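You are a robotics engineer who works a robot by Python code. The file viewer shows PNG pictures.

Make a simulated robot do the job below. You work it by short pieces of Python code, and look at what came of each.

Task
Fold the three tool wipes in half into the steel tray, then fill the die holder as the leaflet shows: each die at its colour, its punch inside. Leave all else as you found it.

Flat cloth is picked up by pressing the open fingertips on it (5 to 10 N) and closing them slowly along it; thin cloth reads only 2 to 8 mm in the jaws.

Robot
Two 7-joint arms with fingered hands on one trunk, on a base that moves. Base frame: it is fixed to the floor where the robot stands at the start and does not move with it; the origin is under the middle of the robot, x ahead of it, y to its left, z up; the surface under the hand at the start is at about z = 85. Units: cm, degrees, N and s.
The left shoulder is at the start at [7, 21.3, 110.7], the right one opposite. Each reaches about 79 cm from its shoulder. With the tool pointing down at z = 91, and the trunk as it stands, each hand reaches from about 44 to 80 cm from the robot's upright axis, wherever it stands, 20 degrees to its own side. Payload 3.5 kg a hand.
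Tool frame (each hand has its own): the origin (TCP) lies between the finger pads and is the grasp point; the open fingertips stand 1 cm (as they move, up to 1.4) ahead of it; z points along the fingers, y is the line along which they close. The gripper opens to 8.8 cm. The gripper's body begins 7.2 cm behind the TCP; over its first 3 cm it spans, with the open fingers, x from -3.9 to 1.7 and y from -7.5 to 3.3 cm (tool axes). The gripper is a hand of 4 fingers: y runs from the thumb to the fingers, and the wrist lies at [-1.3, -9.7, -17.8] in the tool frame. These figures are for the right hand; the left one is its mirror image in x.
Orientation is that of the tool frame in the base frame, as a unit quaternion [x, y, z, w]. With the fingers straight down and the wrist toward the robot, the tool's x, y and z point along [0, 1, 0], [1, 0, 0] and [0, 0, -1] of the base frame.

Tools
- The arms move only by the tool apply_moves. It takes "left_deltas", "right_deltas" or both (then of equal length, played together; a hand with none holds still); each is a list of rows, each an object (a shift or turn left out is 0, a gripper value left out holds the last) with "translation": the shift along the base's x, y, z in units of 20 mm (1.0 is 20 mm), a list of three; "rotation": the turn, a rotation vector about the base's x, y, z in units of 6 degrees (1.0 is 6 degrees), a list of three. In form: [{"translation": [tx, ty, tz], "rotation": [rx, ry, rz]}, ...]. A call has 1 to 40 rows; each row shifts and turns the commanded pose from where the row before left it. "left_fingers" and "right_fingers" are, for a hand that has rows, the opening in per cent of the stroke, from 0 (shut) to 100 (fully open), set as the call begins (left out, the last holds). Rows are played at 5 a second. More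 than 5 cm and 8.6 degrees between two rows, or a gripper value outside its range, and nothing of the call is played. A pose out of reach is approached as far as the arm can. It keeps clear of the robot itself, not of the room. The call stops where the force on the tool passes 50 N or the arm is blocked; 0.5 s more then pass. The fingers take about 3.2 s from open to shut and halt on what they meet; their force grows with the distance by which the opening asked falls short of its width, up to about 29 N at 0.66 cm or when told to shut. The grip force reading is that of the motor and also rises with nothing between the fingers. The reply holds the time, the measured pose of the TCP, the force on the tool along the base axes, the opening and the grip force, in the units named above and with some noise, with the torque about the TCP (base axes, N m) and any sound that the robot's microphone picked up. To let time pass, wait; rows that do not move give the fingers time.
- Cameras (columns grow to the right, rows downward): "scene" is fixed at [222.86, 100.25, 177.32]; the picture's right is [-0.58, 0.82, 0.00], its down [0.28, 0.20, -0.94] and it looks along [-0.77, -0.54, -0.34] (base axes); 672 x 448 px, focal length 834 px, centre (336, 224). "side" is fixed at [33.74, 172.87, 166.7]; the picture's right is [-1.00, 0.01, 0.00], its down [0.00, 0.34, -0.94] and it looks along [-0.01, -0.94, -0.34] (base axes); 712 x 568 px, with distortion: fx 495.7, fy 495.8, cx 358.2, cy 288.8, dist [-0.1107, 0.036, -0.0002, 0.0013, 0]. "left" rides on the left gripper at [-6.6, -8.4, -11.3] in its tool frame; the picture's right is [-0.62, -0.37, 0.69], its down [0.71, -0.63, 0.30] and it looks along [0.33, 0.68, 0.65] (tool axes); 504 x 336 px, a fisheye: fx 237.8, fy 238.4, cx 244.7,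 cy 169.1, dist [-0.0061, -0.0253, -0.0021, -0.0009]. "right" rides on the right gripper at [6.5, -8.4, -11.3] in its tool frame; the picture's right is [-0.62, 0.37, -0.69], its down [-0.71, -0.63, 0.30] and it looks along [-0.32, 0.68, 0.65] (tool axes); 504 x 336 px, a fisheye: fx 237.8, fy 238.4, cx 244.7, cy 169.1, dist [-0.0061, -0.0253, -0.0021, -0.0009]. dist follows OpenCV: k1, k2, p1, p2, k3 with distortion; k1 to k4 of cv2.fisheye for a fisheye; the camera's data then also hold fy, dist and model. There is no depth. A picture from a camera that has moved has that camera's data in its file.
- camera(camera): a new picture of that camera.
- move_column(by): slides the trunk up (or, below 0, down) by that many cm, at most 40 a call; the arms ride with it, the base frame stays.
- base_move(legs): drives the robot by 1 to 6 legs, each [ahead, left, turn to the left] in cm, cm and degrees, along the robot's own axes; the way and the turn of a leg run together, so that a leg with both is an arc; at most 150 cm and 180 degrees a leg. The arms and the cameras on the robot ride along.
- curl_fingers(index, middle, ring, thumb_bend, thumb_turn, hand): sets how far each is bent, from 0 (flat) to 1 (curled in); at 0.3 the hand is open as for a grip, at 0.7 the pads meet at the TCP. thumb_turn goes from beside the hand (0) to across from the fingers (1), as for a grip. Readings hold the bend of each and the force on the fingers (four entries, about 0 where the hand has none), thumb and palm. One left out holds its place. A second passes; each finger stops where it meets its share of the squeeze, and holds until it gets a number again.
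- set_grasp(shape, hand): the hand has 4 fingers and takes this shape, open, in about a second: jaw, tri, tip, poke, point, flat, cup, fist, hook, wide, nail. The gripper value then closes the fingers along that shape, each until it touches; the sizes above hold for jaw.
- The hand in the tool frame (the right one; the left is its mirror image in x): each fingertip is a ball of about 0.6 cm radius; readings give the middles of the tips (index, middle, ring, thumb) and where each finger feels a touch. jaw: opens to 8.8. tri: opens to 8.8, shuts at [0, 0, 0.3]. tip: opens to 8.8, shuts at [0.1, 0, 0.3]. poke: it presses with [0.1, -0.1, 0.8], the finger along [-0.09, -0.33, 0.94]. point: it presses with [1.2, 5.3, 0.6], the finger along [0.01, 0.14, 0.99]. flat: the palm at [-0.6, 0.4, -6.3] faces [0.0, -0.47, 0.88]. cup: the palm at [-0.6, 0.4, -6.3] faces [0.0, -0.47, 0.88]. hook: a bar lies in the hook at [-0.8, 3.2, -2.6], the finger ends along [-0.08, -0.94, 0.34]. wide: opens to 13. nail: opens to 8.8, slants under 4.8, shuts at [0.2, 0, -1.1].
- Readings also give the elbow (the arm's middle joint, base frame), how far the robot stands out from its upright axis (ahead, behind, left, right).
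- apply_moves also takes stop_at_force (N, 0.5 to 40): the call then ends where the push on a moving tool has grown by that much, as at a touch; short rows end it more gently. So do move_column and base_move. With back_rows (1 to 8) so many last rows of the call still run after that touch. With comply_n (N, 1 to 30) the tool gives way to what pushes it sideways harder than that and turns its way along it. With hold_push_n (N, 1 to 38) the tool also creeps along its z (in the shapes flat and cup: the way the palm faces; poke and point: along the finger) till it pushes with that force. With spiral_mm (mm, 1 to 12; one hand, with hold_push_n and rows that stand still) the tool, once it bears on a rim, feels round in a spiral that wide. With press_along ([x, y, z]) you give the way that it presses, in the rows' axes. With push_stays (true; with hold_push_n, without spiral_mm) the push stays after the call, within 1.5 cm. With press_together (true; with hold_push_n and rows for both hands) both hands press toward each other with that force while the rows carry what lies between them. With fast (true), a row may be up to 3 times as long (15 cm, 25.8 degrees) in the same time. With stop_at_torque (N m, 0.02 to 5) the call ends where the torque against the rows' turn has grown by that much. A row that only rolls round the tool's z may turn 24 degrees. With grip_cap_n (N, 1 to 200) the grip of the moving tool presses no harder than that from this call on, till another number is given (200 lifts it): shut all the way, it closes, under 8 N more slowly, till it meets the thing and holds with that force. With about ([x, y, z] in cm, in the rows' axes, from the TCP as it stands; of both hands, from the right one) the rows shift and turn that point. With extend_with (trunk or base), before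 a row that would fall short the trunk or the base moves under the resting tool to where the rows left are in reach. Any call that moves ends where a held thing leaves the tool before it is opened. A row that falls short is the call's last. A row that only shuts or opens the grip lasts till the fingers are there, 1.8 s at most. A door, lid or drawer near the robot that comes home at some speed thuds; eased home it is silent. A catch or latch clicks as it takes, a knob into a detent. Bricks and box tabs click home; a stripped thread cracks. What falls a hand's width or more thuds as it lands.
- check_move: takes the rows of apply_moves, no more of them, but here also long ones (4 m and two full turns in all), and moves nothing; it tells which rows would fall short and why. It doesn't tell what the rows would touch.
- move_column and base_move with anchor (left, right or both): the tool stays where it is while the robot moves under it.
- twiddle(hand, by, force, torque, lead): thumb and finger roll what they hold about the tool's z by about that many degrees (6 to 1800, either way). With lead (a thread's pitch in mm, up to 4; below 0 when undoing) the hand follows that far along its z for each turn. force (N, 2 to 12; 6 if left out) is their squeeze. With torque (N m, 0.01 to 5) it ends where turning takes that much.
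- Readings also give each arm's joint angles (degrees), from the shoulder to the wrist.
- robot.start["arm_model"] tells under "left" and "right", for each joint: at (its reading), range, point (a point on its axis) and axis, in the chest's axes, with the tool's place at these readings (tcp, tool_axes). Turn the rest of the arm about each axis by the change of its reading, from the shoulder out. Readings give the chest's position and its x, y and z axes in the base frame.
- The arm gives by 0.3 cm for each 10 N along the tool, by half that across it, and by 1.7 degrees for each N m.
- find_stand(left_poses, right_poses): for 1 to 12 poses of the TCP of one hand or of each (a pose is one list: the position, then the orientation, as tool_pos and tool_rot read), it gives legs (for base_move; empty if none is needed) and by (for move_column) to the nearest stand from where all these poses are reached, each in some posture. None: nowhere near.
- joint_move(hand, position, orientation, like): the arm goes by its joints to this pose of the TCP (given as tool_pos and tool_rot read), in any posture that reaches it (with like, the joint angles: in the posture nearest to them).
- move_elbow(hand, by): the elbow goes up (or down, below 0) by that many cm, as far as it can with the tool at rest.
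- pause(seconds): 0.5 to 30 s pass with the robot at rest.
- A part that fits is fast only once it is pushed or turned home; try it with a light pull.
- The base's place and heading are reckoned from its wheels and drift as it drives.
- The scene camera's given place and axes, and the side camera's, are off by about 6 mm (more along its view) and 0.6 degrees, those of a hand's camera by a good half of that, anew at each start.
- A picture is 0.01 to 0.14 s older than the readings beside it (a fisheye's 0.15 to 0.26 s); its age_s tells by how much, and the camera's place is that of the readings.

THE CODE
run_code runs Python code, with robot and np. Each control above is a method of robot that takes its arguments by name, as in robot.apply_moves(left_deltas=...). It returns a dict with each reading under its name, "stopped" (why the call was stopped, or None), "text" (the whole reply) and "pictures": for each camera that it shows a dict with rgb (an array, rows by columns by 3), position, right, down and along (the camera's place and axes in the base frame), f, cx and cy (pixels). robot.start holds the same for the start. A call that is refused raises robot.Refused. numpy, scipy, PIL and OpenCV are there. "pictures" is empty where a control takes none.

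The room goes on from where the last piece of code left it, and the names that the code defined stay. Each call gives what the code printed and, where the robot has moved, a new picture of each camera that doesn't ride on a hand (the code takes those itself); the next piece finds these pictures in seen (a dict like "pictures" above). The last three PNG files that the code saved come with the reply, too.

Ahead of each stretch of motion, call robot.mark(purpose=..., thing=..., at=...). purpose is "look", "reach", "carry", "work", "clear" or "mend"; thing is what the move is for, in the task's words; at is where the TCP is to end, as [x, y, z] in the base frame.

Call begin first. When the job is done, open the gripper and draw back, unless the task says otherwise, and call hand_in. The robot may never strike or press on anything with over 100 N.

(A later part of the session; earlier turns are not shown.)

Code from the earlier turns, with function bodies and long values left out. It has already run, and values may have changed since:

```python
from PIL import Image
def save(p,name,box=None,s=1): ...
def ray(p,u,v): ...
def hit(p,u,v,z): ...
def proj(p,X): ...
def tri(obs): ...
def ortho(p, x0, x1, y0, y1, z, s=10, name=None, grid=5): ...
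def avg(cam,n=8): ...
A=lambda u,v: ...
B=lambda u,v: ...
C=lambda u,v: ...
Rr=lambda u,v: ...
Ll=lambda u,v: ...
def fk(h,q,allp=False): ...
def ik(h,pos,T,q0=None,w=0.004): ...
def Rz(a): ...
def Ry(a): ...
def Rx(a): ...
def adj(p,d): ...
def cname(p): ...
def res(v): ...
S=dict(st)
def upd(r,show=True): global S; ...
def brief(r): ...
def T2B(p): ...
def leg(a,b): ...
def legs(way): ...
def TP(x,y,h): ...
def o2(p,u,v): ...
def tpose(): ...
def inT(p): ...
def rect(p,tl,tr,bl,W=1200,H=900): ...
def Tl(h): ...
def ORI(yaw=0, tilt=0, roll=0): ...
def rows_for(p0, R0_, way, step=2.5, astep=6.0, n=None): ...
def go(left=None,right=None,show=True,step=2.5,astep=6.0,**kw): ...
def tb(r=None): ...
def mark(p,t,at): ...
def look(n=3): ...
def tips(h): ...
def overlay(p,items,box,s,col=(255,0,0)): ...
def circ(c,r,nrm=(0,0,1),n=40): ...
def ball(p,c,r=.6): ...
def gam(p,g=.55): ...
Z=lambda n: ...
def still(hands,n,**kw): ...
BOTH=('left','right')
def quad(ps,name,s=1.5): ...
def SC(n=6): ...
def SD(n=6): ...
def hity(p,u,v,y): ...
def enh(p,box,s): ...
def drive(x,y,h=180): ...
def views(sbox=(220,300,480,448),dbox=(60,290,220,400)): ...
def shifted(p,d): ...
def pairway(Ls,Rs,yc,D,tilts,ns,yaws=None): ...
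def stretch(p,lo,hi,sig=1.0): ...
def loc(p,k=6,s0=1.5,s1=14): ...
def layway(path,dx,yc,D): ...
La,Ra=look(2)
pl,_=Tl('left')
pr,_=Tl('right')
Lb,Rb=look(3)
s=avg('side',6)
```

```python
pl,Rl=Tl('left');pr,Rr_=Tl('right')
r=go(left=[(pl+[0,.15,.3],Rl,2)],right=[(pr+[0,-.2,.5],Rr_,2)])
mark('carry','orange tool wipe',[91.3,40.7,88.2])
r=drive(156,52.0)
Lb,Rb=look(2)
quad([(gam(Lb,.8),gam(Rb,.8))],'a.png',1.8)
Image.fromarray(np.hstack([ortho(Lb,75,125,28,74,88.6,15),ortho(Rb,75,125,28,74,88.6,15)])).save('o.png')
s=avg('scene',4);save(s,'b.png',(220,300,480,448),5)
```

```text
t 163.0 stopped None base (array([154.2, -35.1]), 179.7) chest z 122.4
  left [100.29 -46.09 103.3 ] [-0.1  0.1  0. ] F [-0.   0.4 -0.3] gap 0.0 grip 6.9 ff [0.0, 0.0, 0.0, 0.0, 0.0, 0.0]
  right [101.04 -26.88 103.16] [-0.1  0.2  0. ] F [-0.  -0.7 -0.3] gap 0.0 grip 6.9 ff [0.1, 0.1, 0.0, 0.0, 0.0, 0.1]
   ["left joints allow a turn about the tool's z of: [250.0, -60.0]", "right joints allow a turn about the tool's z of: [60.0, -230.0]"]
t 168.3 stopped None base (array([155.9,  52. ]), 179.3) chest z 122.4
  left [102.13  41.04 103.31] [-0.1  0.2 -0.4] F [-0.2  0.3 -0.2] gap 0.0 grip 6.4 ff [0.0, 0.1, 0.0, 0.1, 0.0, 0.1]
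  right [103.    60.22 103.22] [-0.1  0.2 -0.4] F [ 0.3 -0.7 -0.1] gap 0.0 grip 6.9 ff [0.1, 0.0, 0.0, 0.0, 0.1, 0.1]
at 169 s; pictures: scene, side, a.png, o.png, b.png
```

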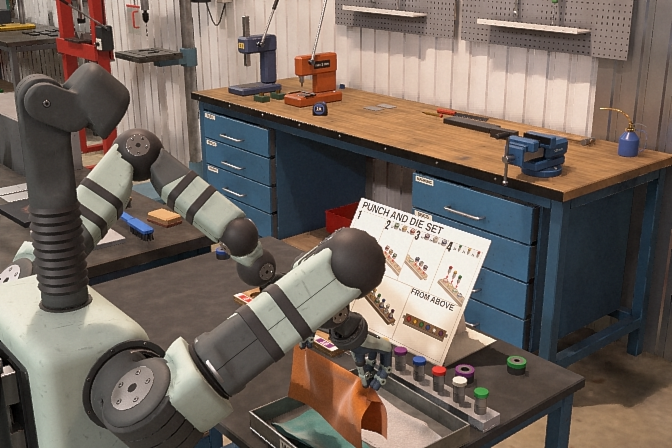

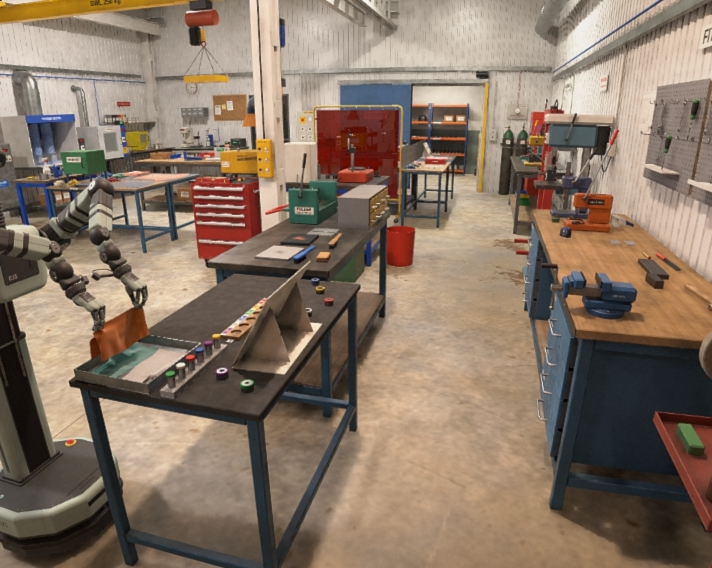

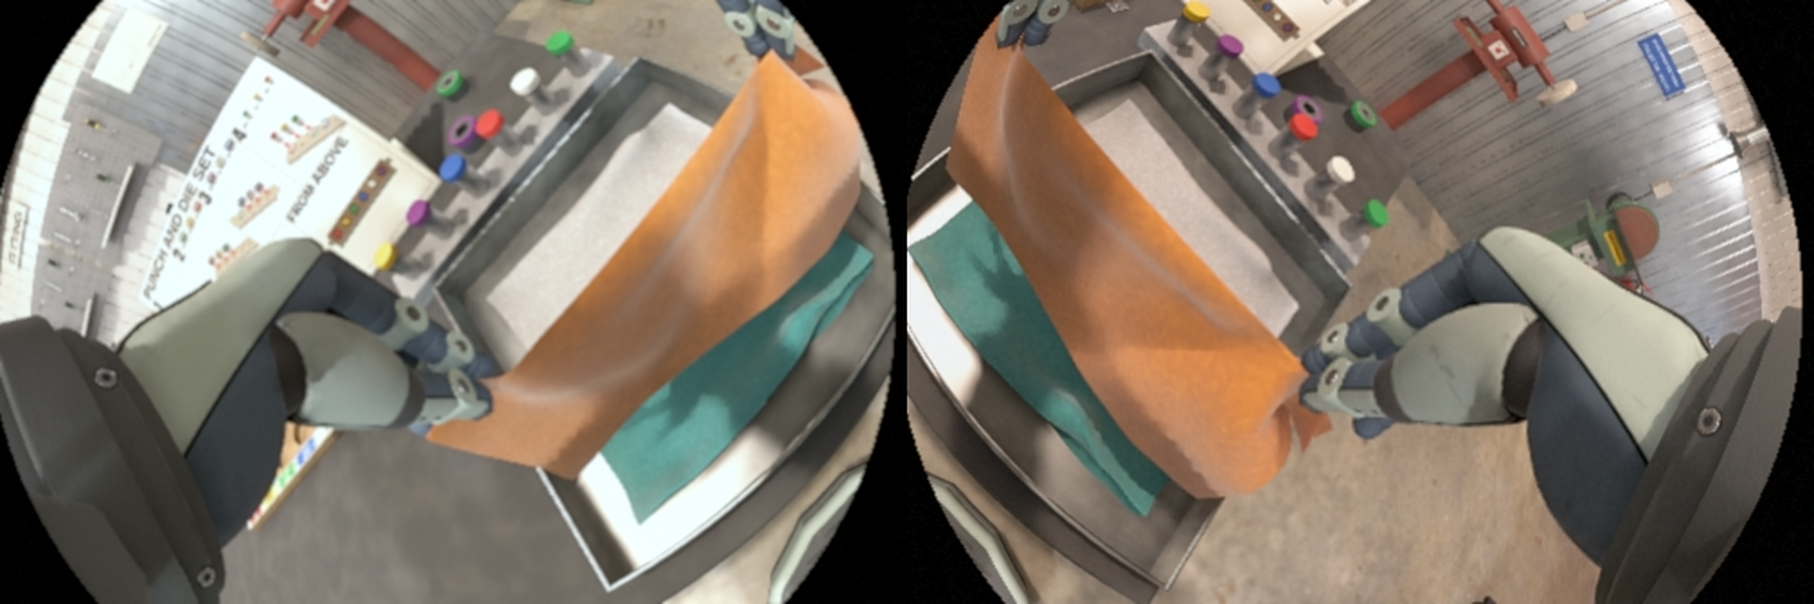

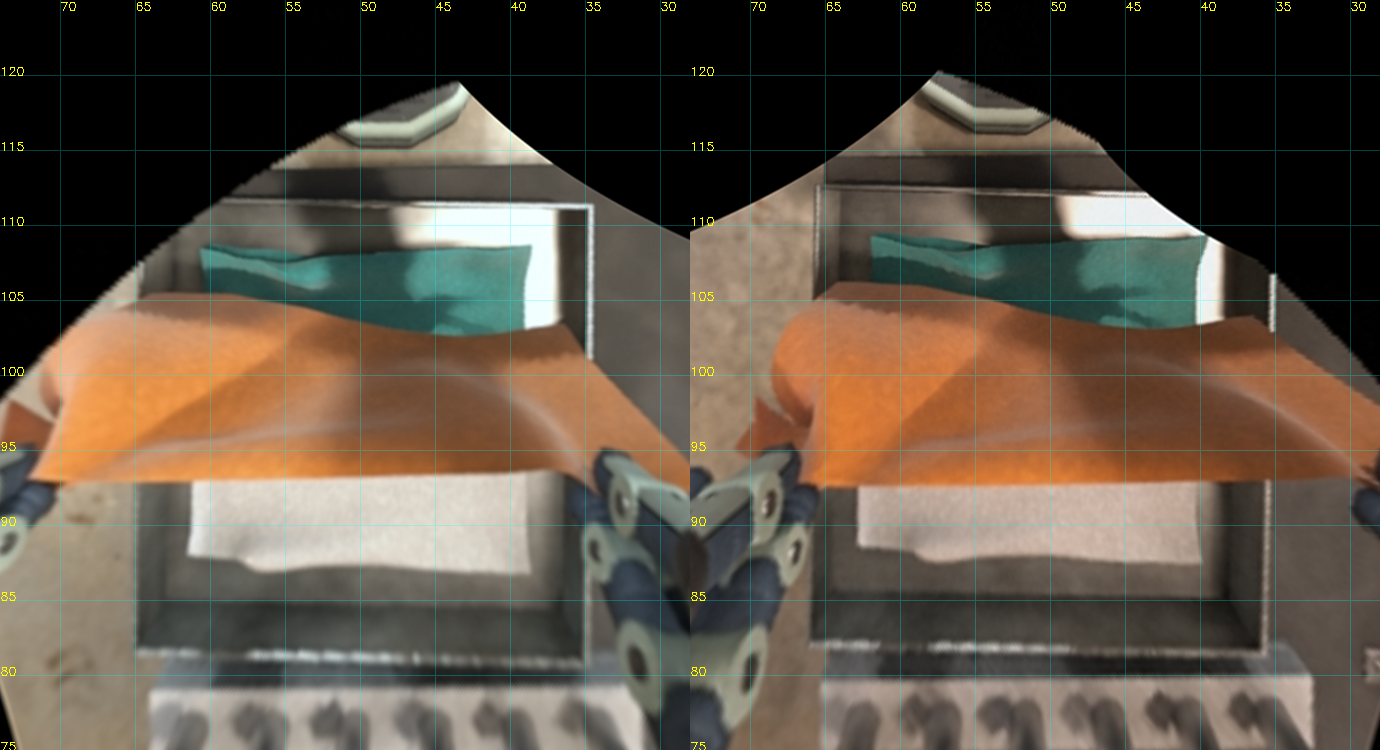

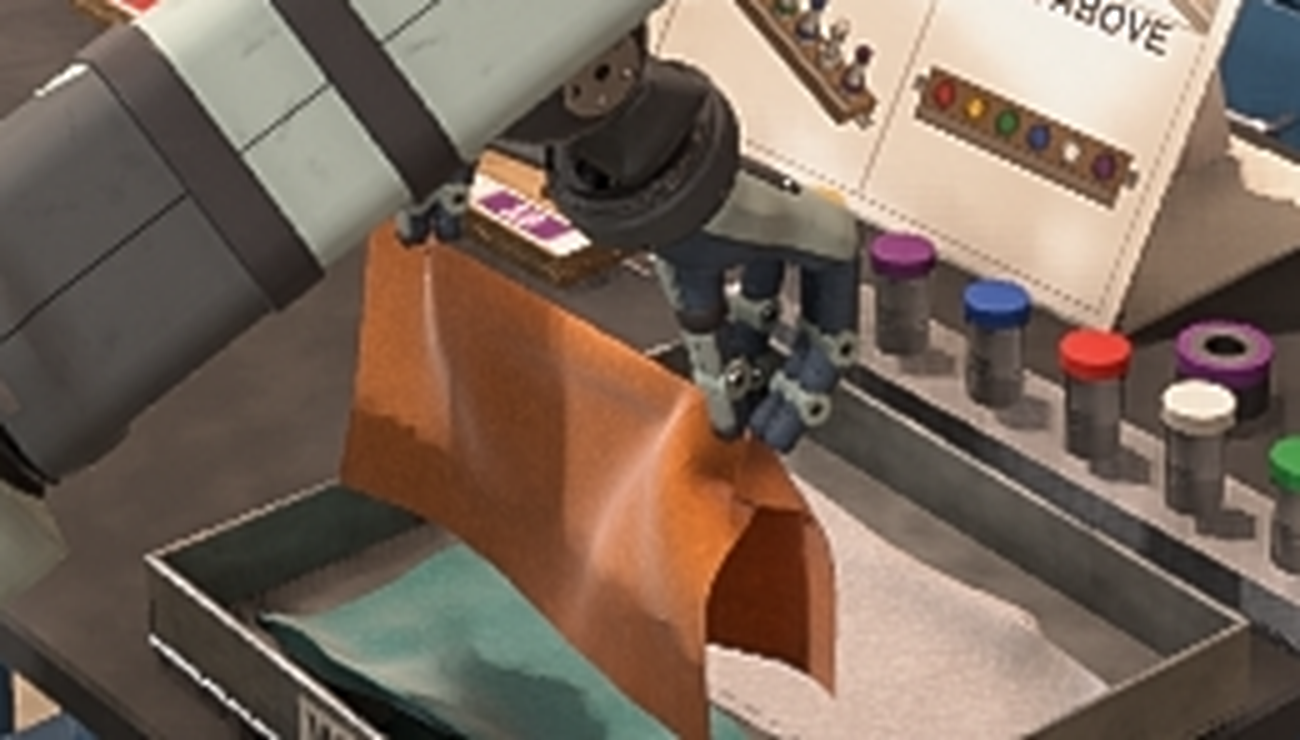

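```python
mark('work','orange tool wipe',[90.5,40.65,88.2])
lw,rw=layway([(106.3,100.2,5,4),(105.3,98.7,8,3),(101,97.5,8,6),(97.8,95.5,8,4)],.7,50.25,19.2)
r=go(left=lw,right=rw)
Lb,Rb=views()
```

```text
t 173.0 stopped None base (array([155.9,  52. ]), 179.3) chest z 122.41
  left [97.78 40.64 95.48] [-0.2 -8.  -0.1] F [ 0.  -0.4  0. ] gap 0.0 grip 6.6 ff [0.0, 0.0, 0.0, 0.0, 0.0, 0.0]
  right [98.39 59.82 95.36] [ 0.2 -8.   0. ] F [ 0.3 -0.1 -0.4] gap 0.0 grip 7.0 ff [0.1, 0.0, 0.0, 0.0, 0.0, 0.0]
   ["left joints allow a turn about the tool's z of: [110.0, -50.0]", "right joints allow a turn about the tool's z of: [50.0, -110.0]"]
at 173 s; pictures: scene, side, a.png, b.png, c.png
```

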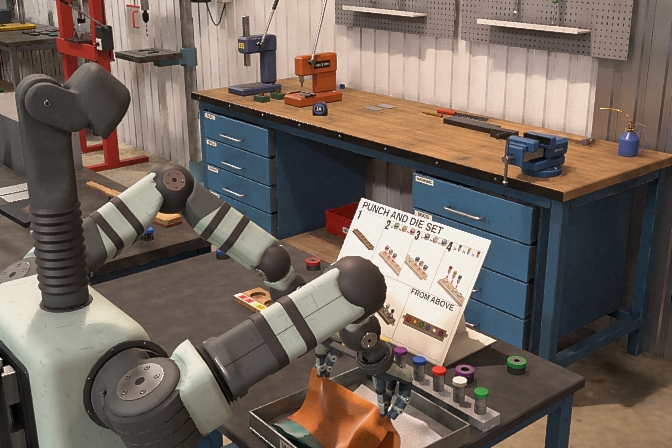

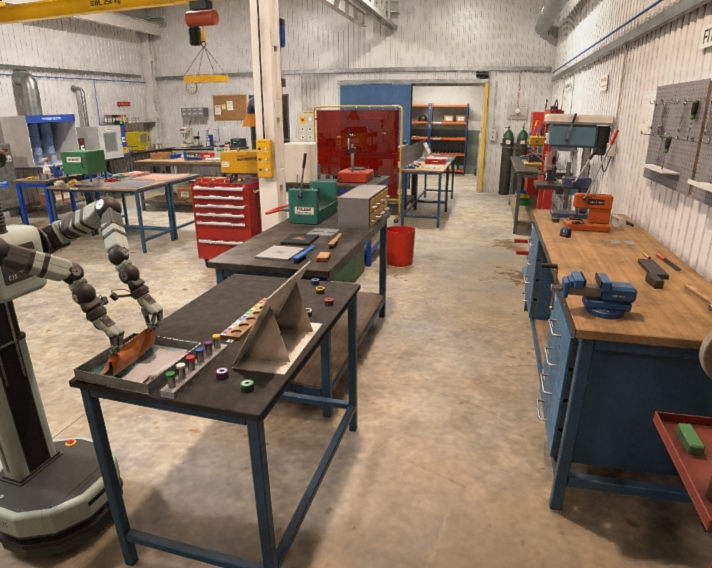

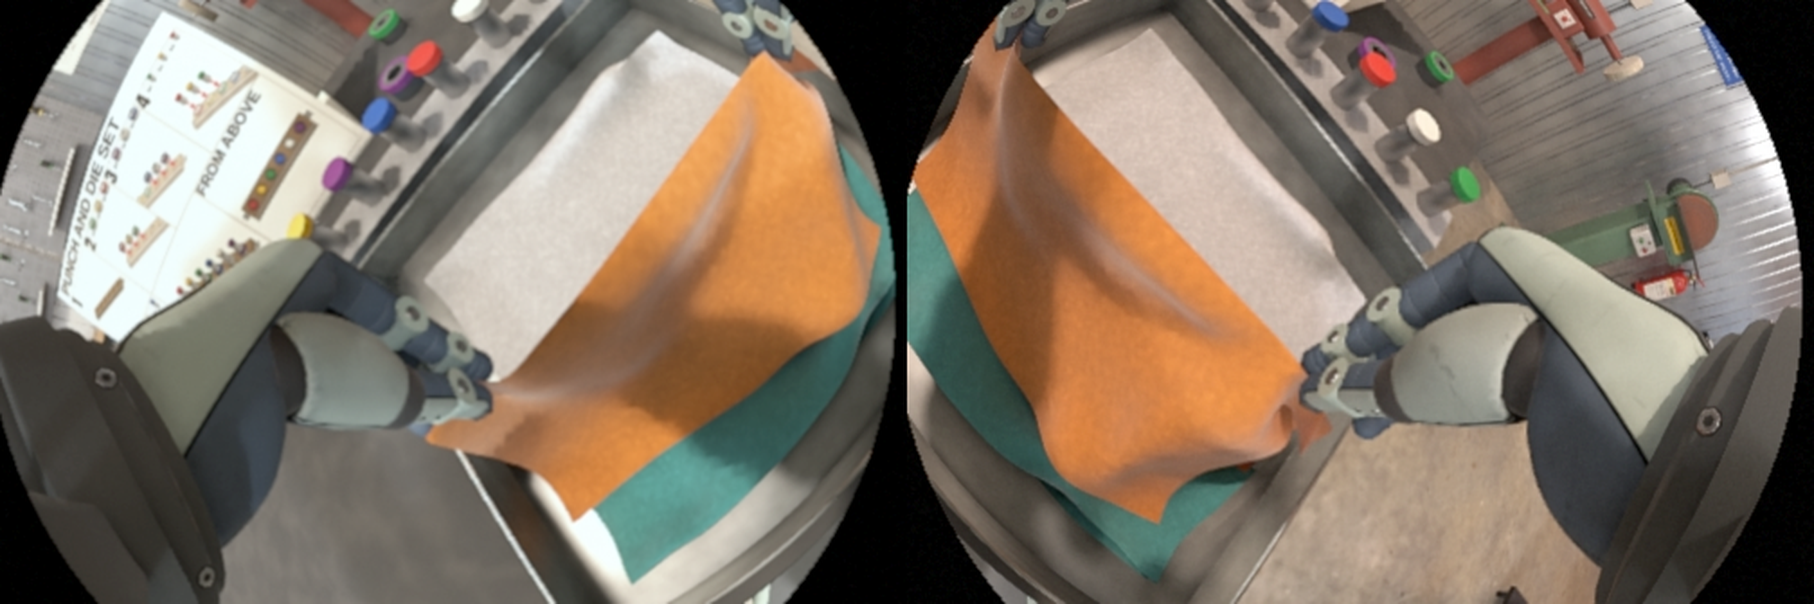

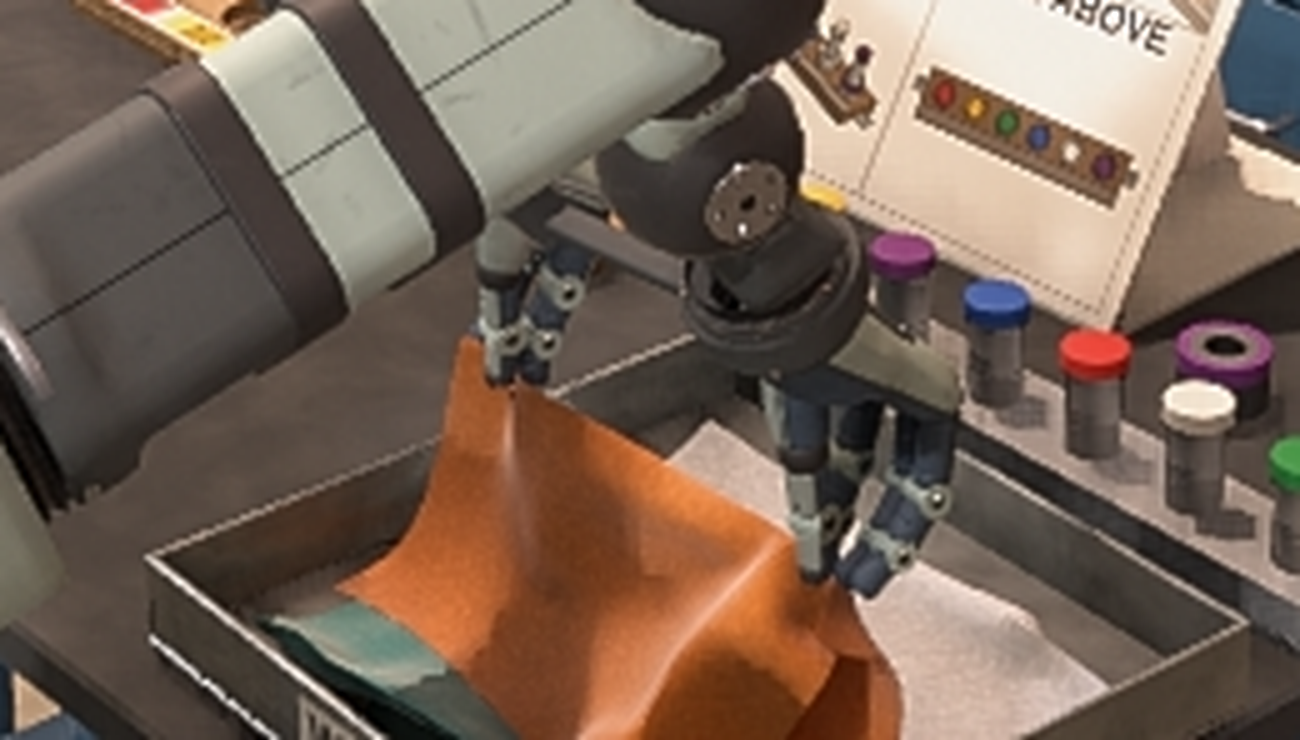

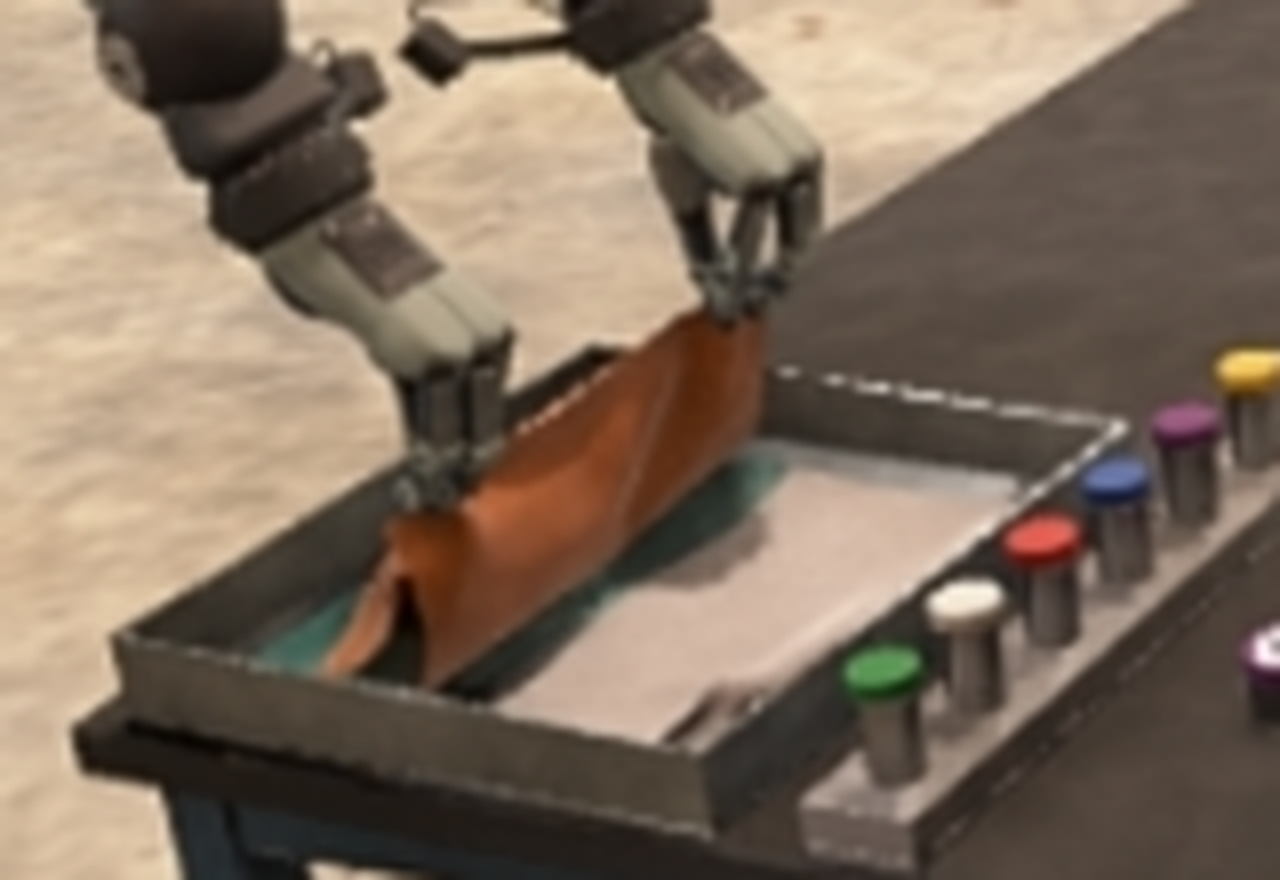

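```python
lw,rw=layway([(93.6,92.4,8,5),(89.5,88.1,6,6)],.7,50.25,19.2)
r=go(left=lw,right=rw)
Lb,Rb=views()
```

```text
t 176.2 stopped None base (array([155.9,  52. ]), 179.3) chest z 122.39
  left [89.49 40.77 88.05] [ 0.  -6.   0.1] F [ 0.1 -0.5  0.4] gap 0.0 grip 6.9 ff [0.0, 0.0, 0.0, 0.0, 0.0, 0.0]
  right [90.25 59.86 87.94] [-0.4 -6.   0.2] F [0.  0.  0.2] gap 0.0 grip 6.4 ff [0.1, 0.0, 0.0, 0.1, 0.0, 0.0]
   ["left joints allow a turn about the tool's z of: [50.0, -30.0]", "right joints allow a turn about the tool's z of: [20.0, -50.0]"]
at 176 s; pictures: scene, side, a.png, b.png, c.png
```

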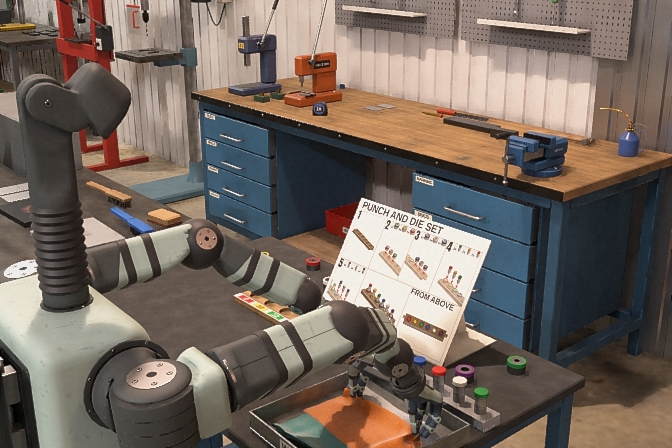

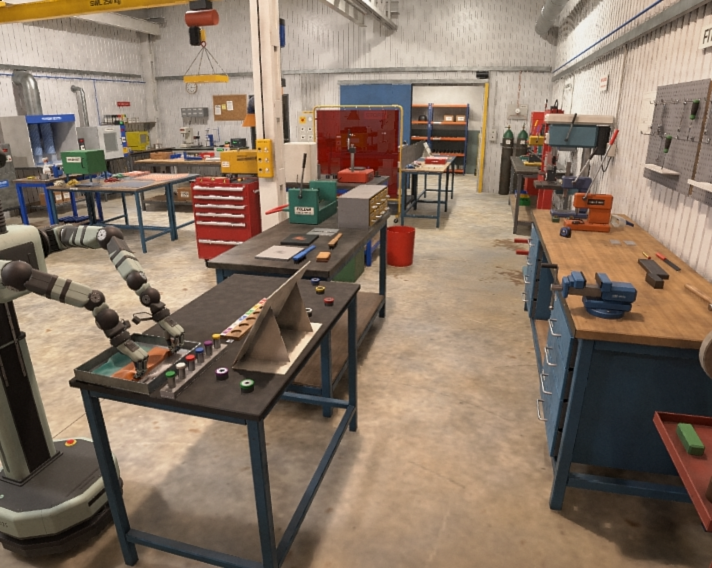

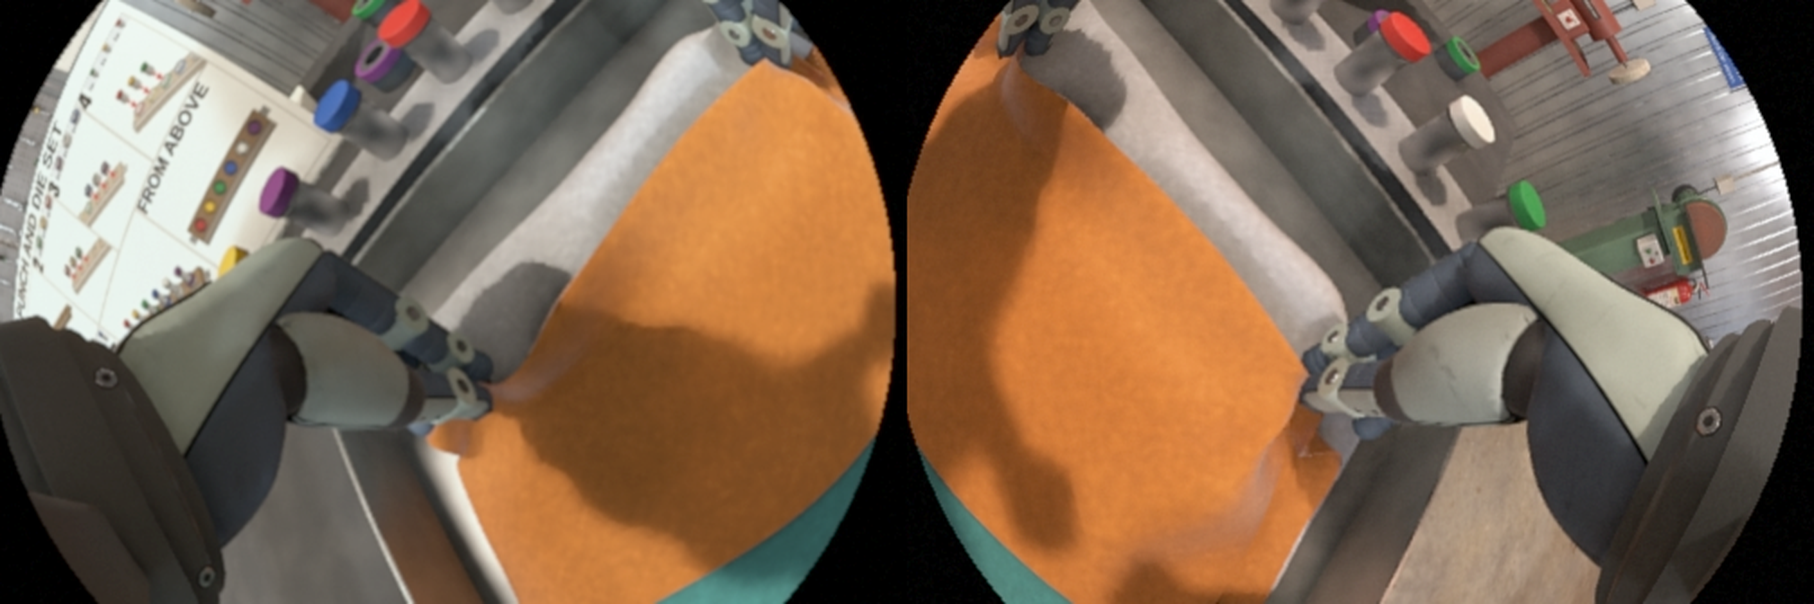

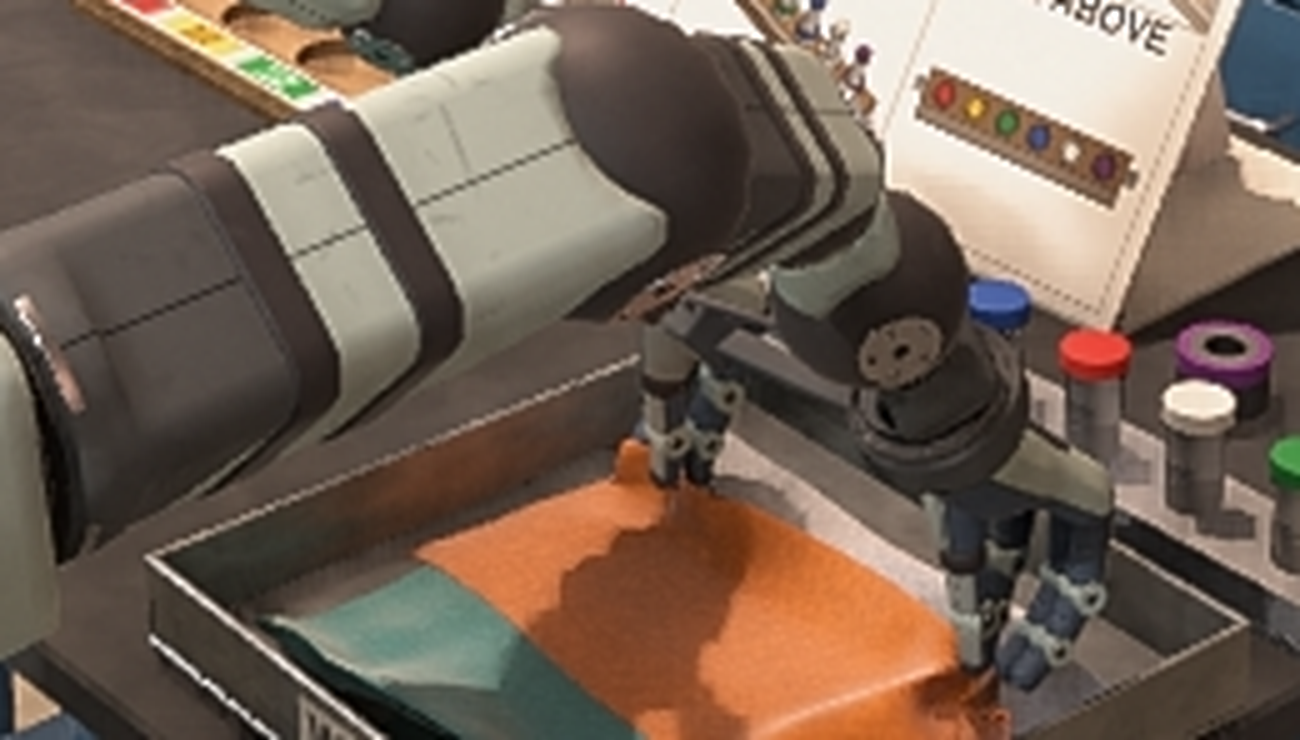

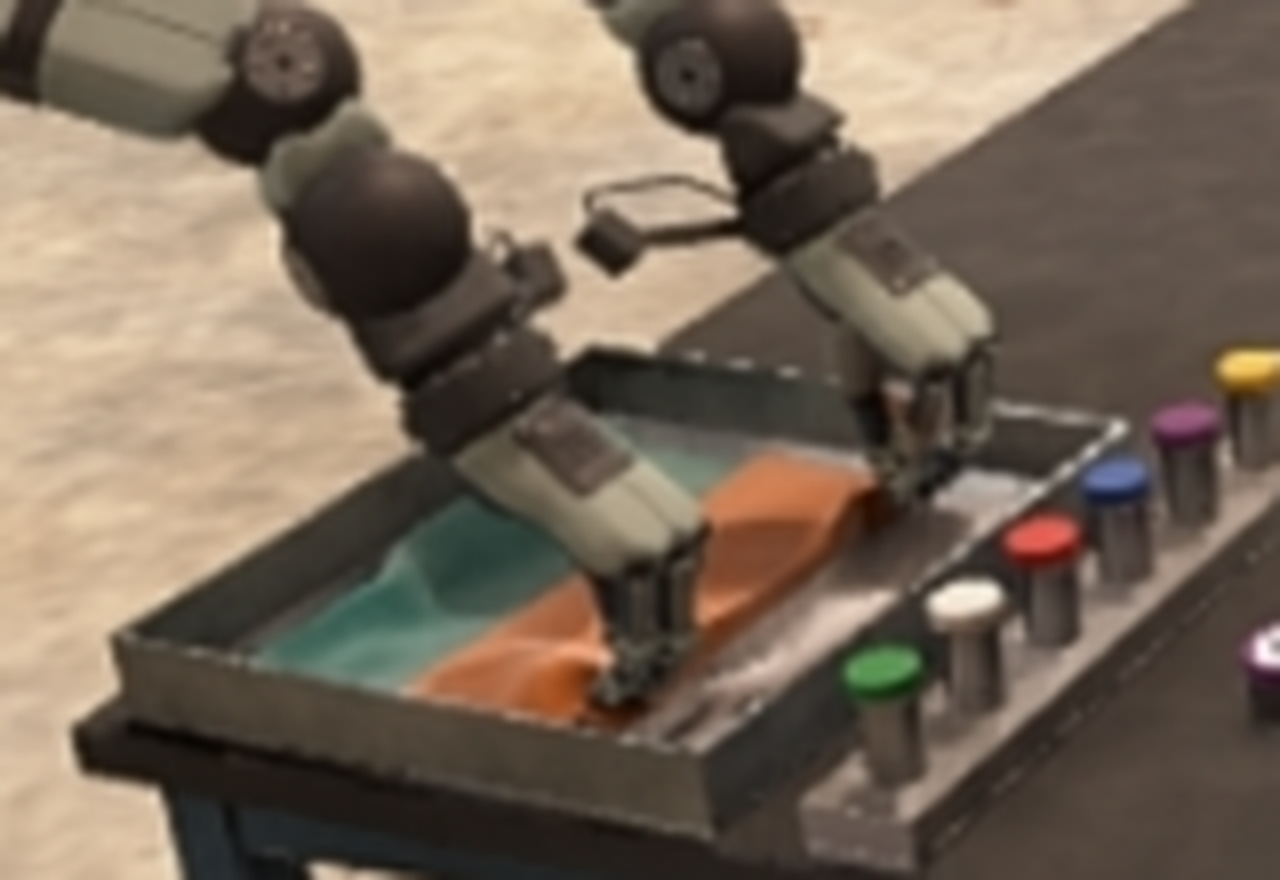

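```python
mark('clear','orange tool wipe',[97,40.7,100])
pl,Rl=Tl('left');pr,Rr_=Tl('right')
r=go(left=[(pl+[-.3,0,.3],Rl,5),(pl+[-1,0,3.3],Rl,4),([97,40.7,100],ORI(),7)],right=[(pr+[-.3,0,.3],Rr_,5),(pr+[-1,0,3.3],Rr_,4),([97.7,60,100],ORI(),7)],left_fingers=32,right_fingers=32)
Lb,Rb=views()
Image.fromarray(np.hstack([ortho(Lb,78,116,31,71,86.4,18),ortho(Rb,78,116,31,71,86.4,18)])).save('b.png')
```

```text
t 181.2 stopped None base (array([155.9,  52. ]), 179.3) chest z 122.37
  left [ 97.05  40.67 100.15] [ 0.3 -0.4  0. ] F [-0.1 -0.2 -0.1] gap 2.86 grip 0.0 ff [0.1, 0.1, 0.1, 0.1, 0.1, 0.0]
  right [ 97.77  60.11 100.02] [ 0.1  0.2 -0.1] F [0.1 0.  0.1] gap 2.69 grip 0.2 ff [0.0, 0.0, 0.0, 0.0, 0.1, 0.1]
   ["left joints allow a turn about the tool's z of: [130.0, -60.0]", "right joints allow a turn about the tool's z of: [60.0, -130.0]"]
at 181 s; pictures: scene, side, a.png, c.png, b.png
```

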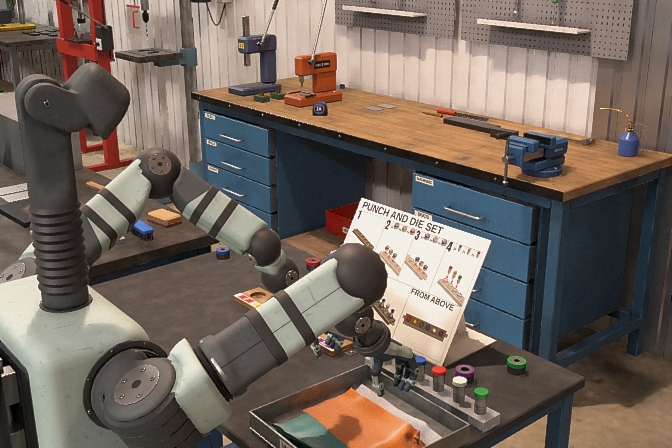

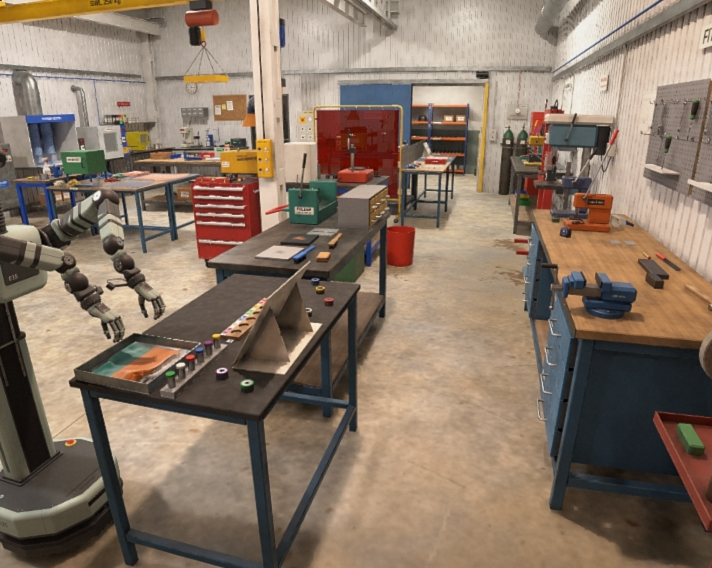

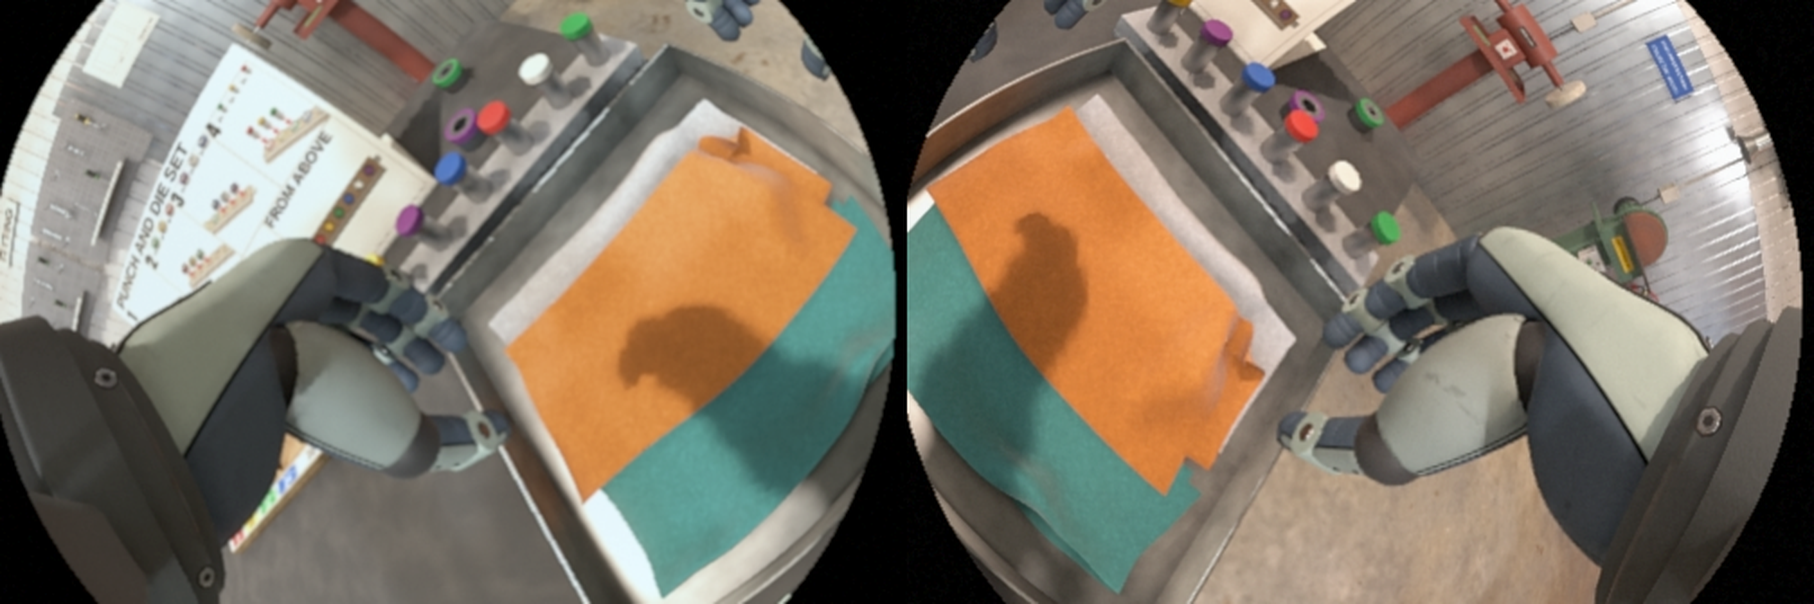

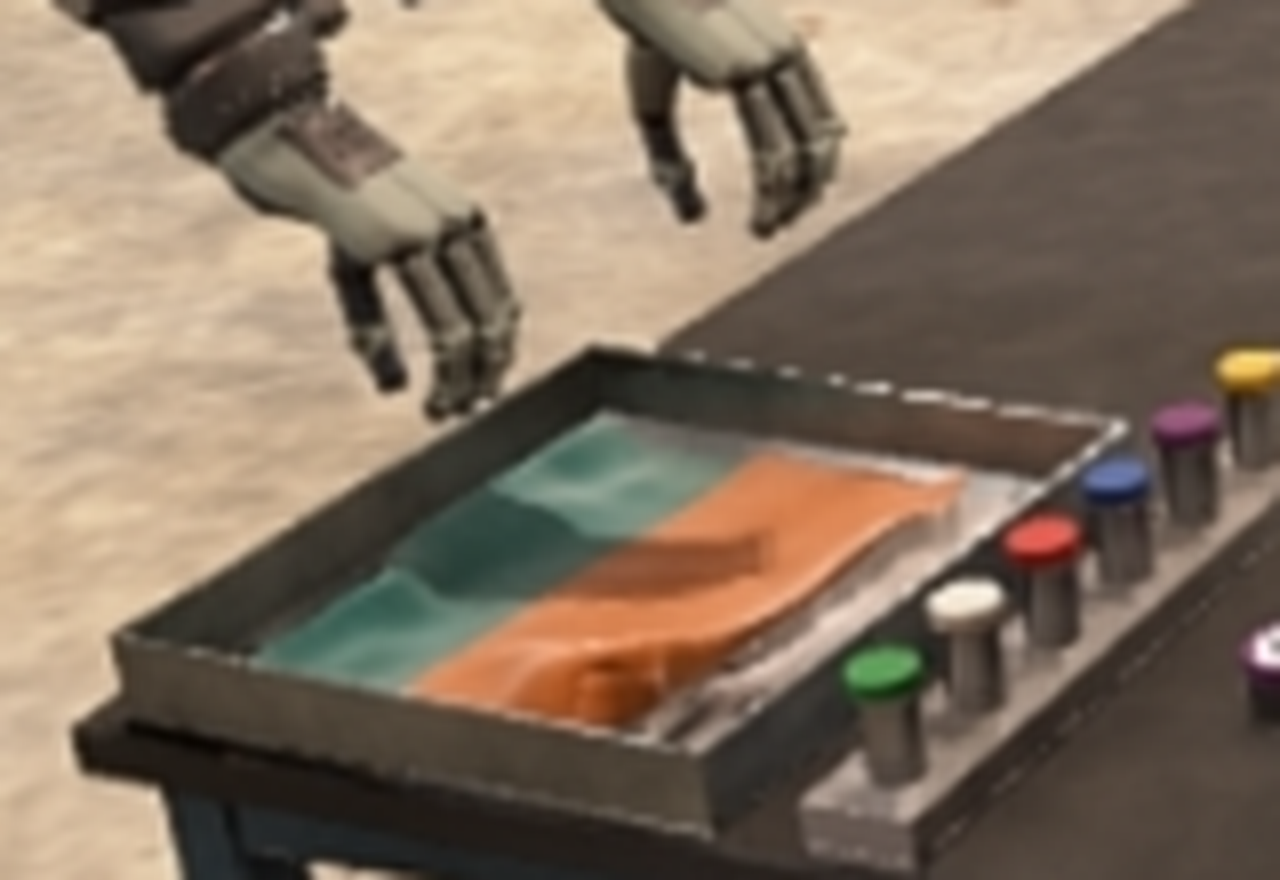

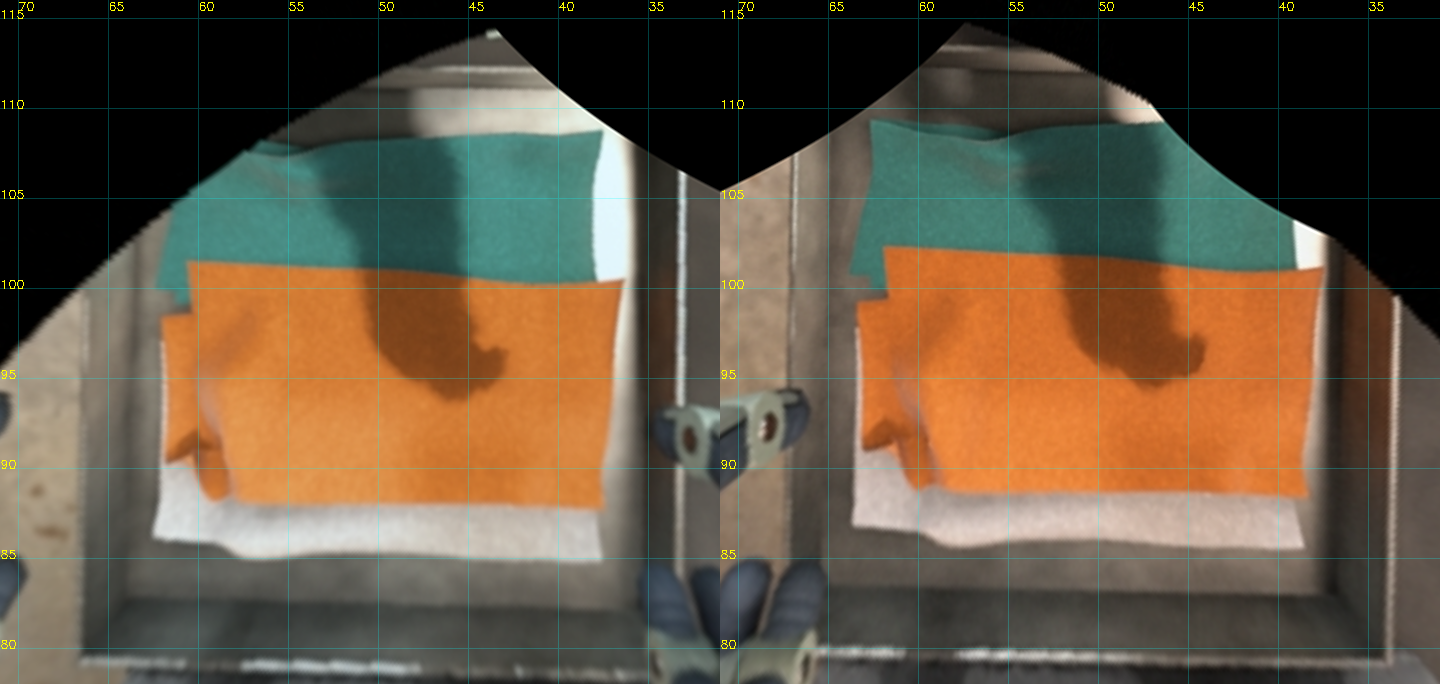

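```python
Lb,Rb=look(8)
s=avg('scene',12);save(gam(s,.8),'a.png',(330,385,450,448),11)
a=overlay(gam(Rb,.8),[],(110,150,230,290),7);b=overlay(gam(Lb,.8),[],(370,40,490,180),7)
Image.fromarray(np.hstack([a,b])).save('b.png')
s2=avg('side',12);save(s2,'c.png',(100,335,170,395),16)
```

```text
at 181 s; pictures: a.png, b.png, c.png
```

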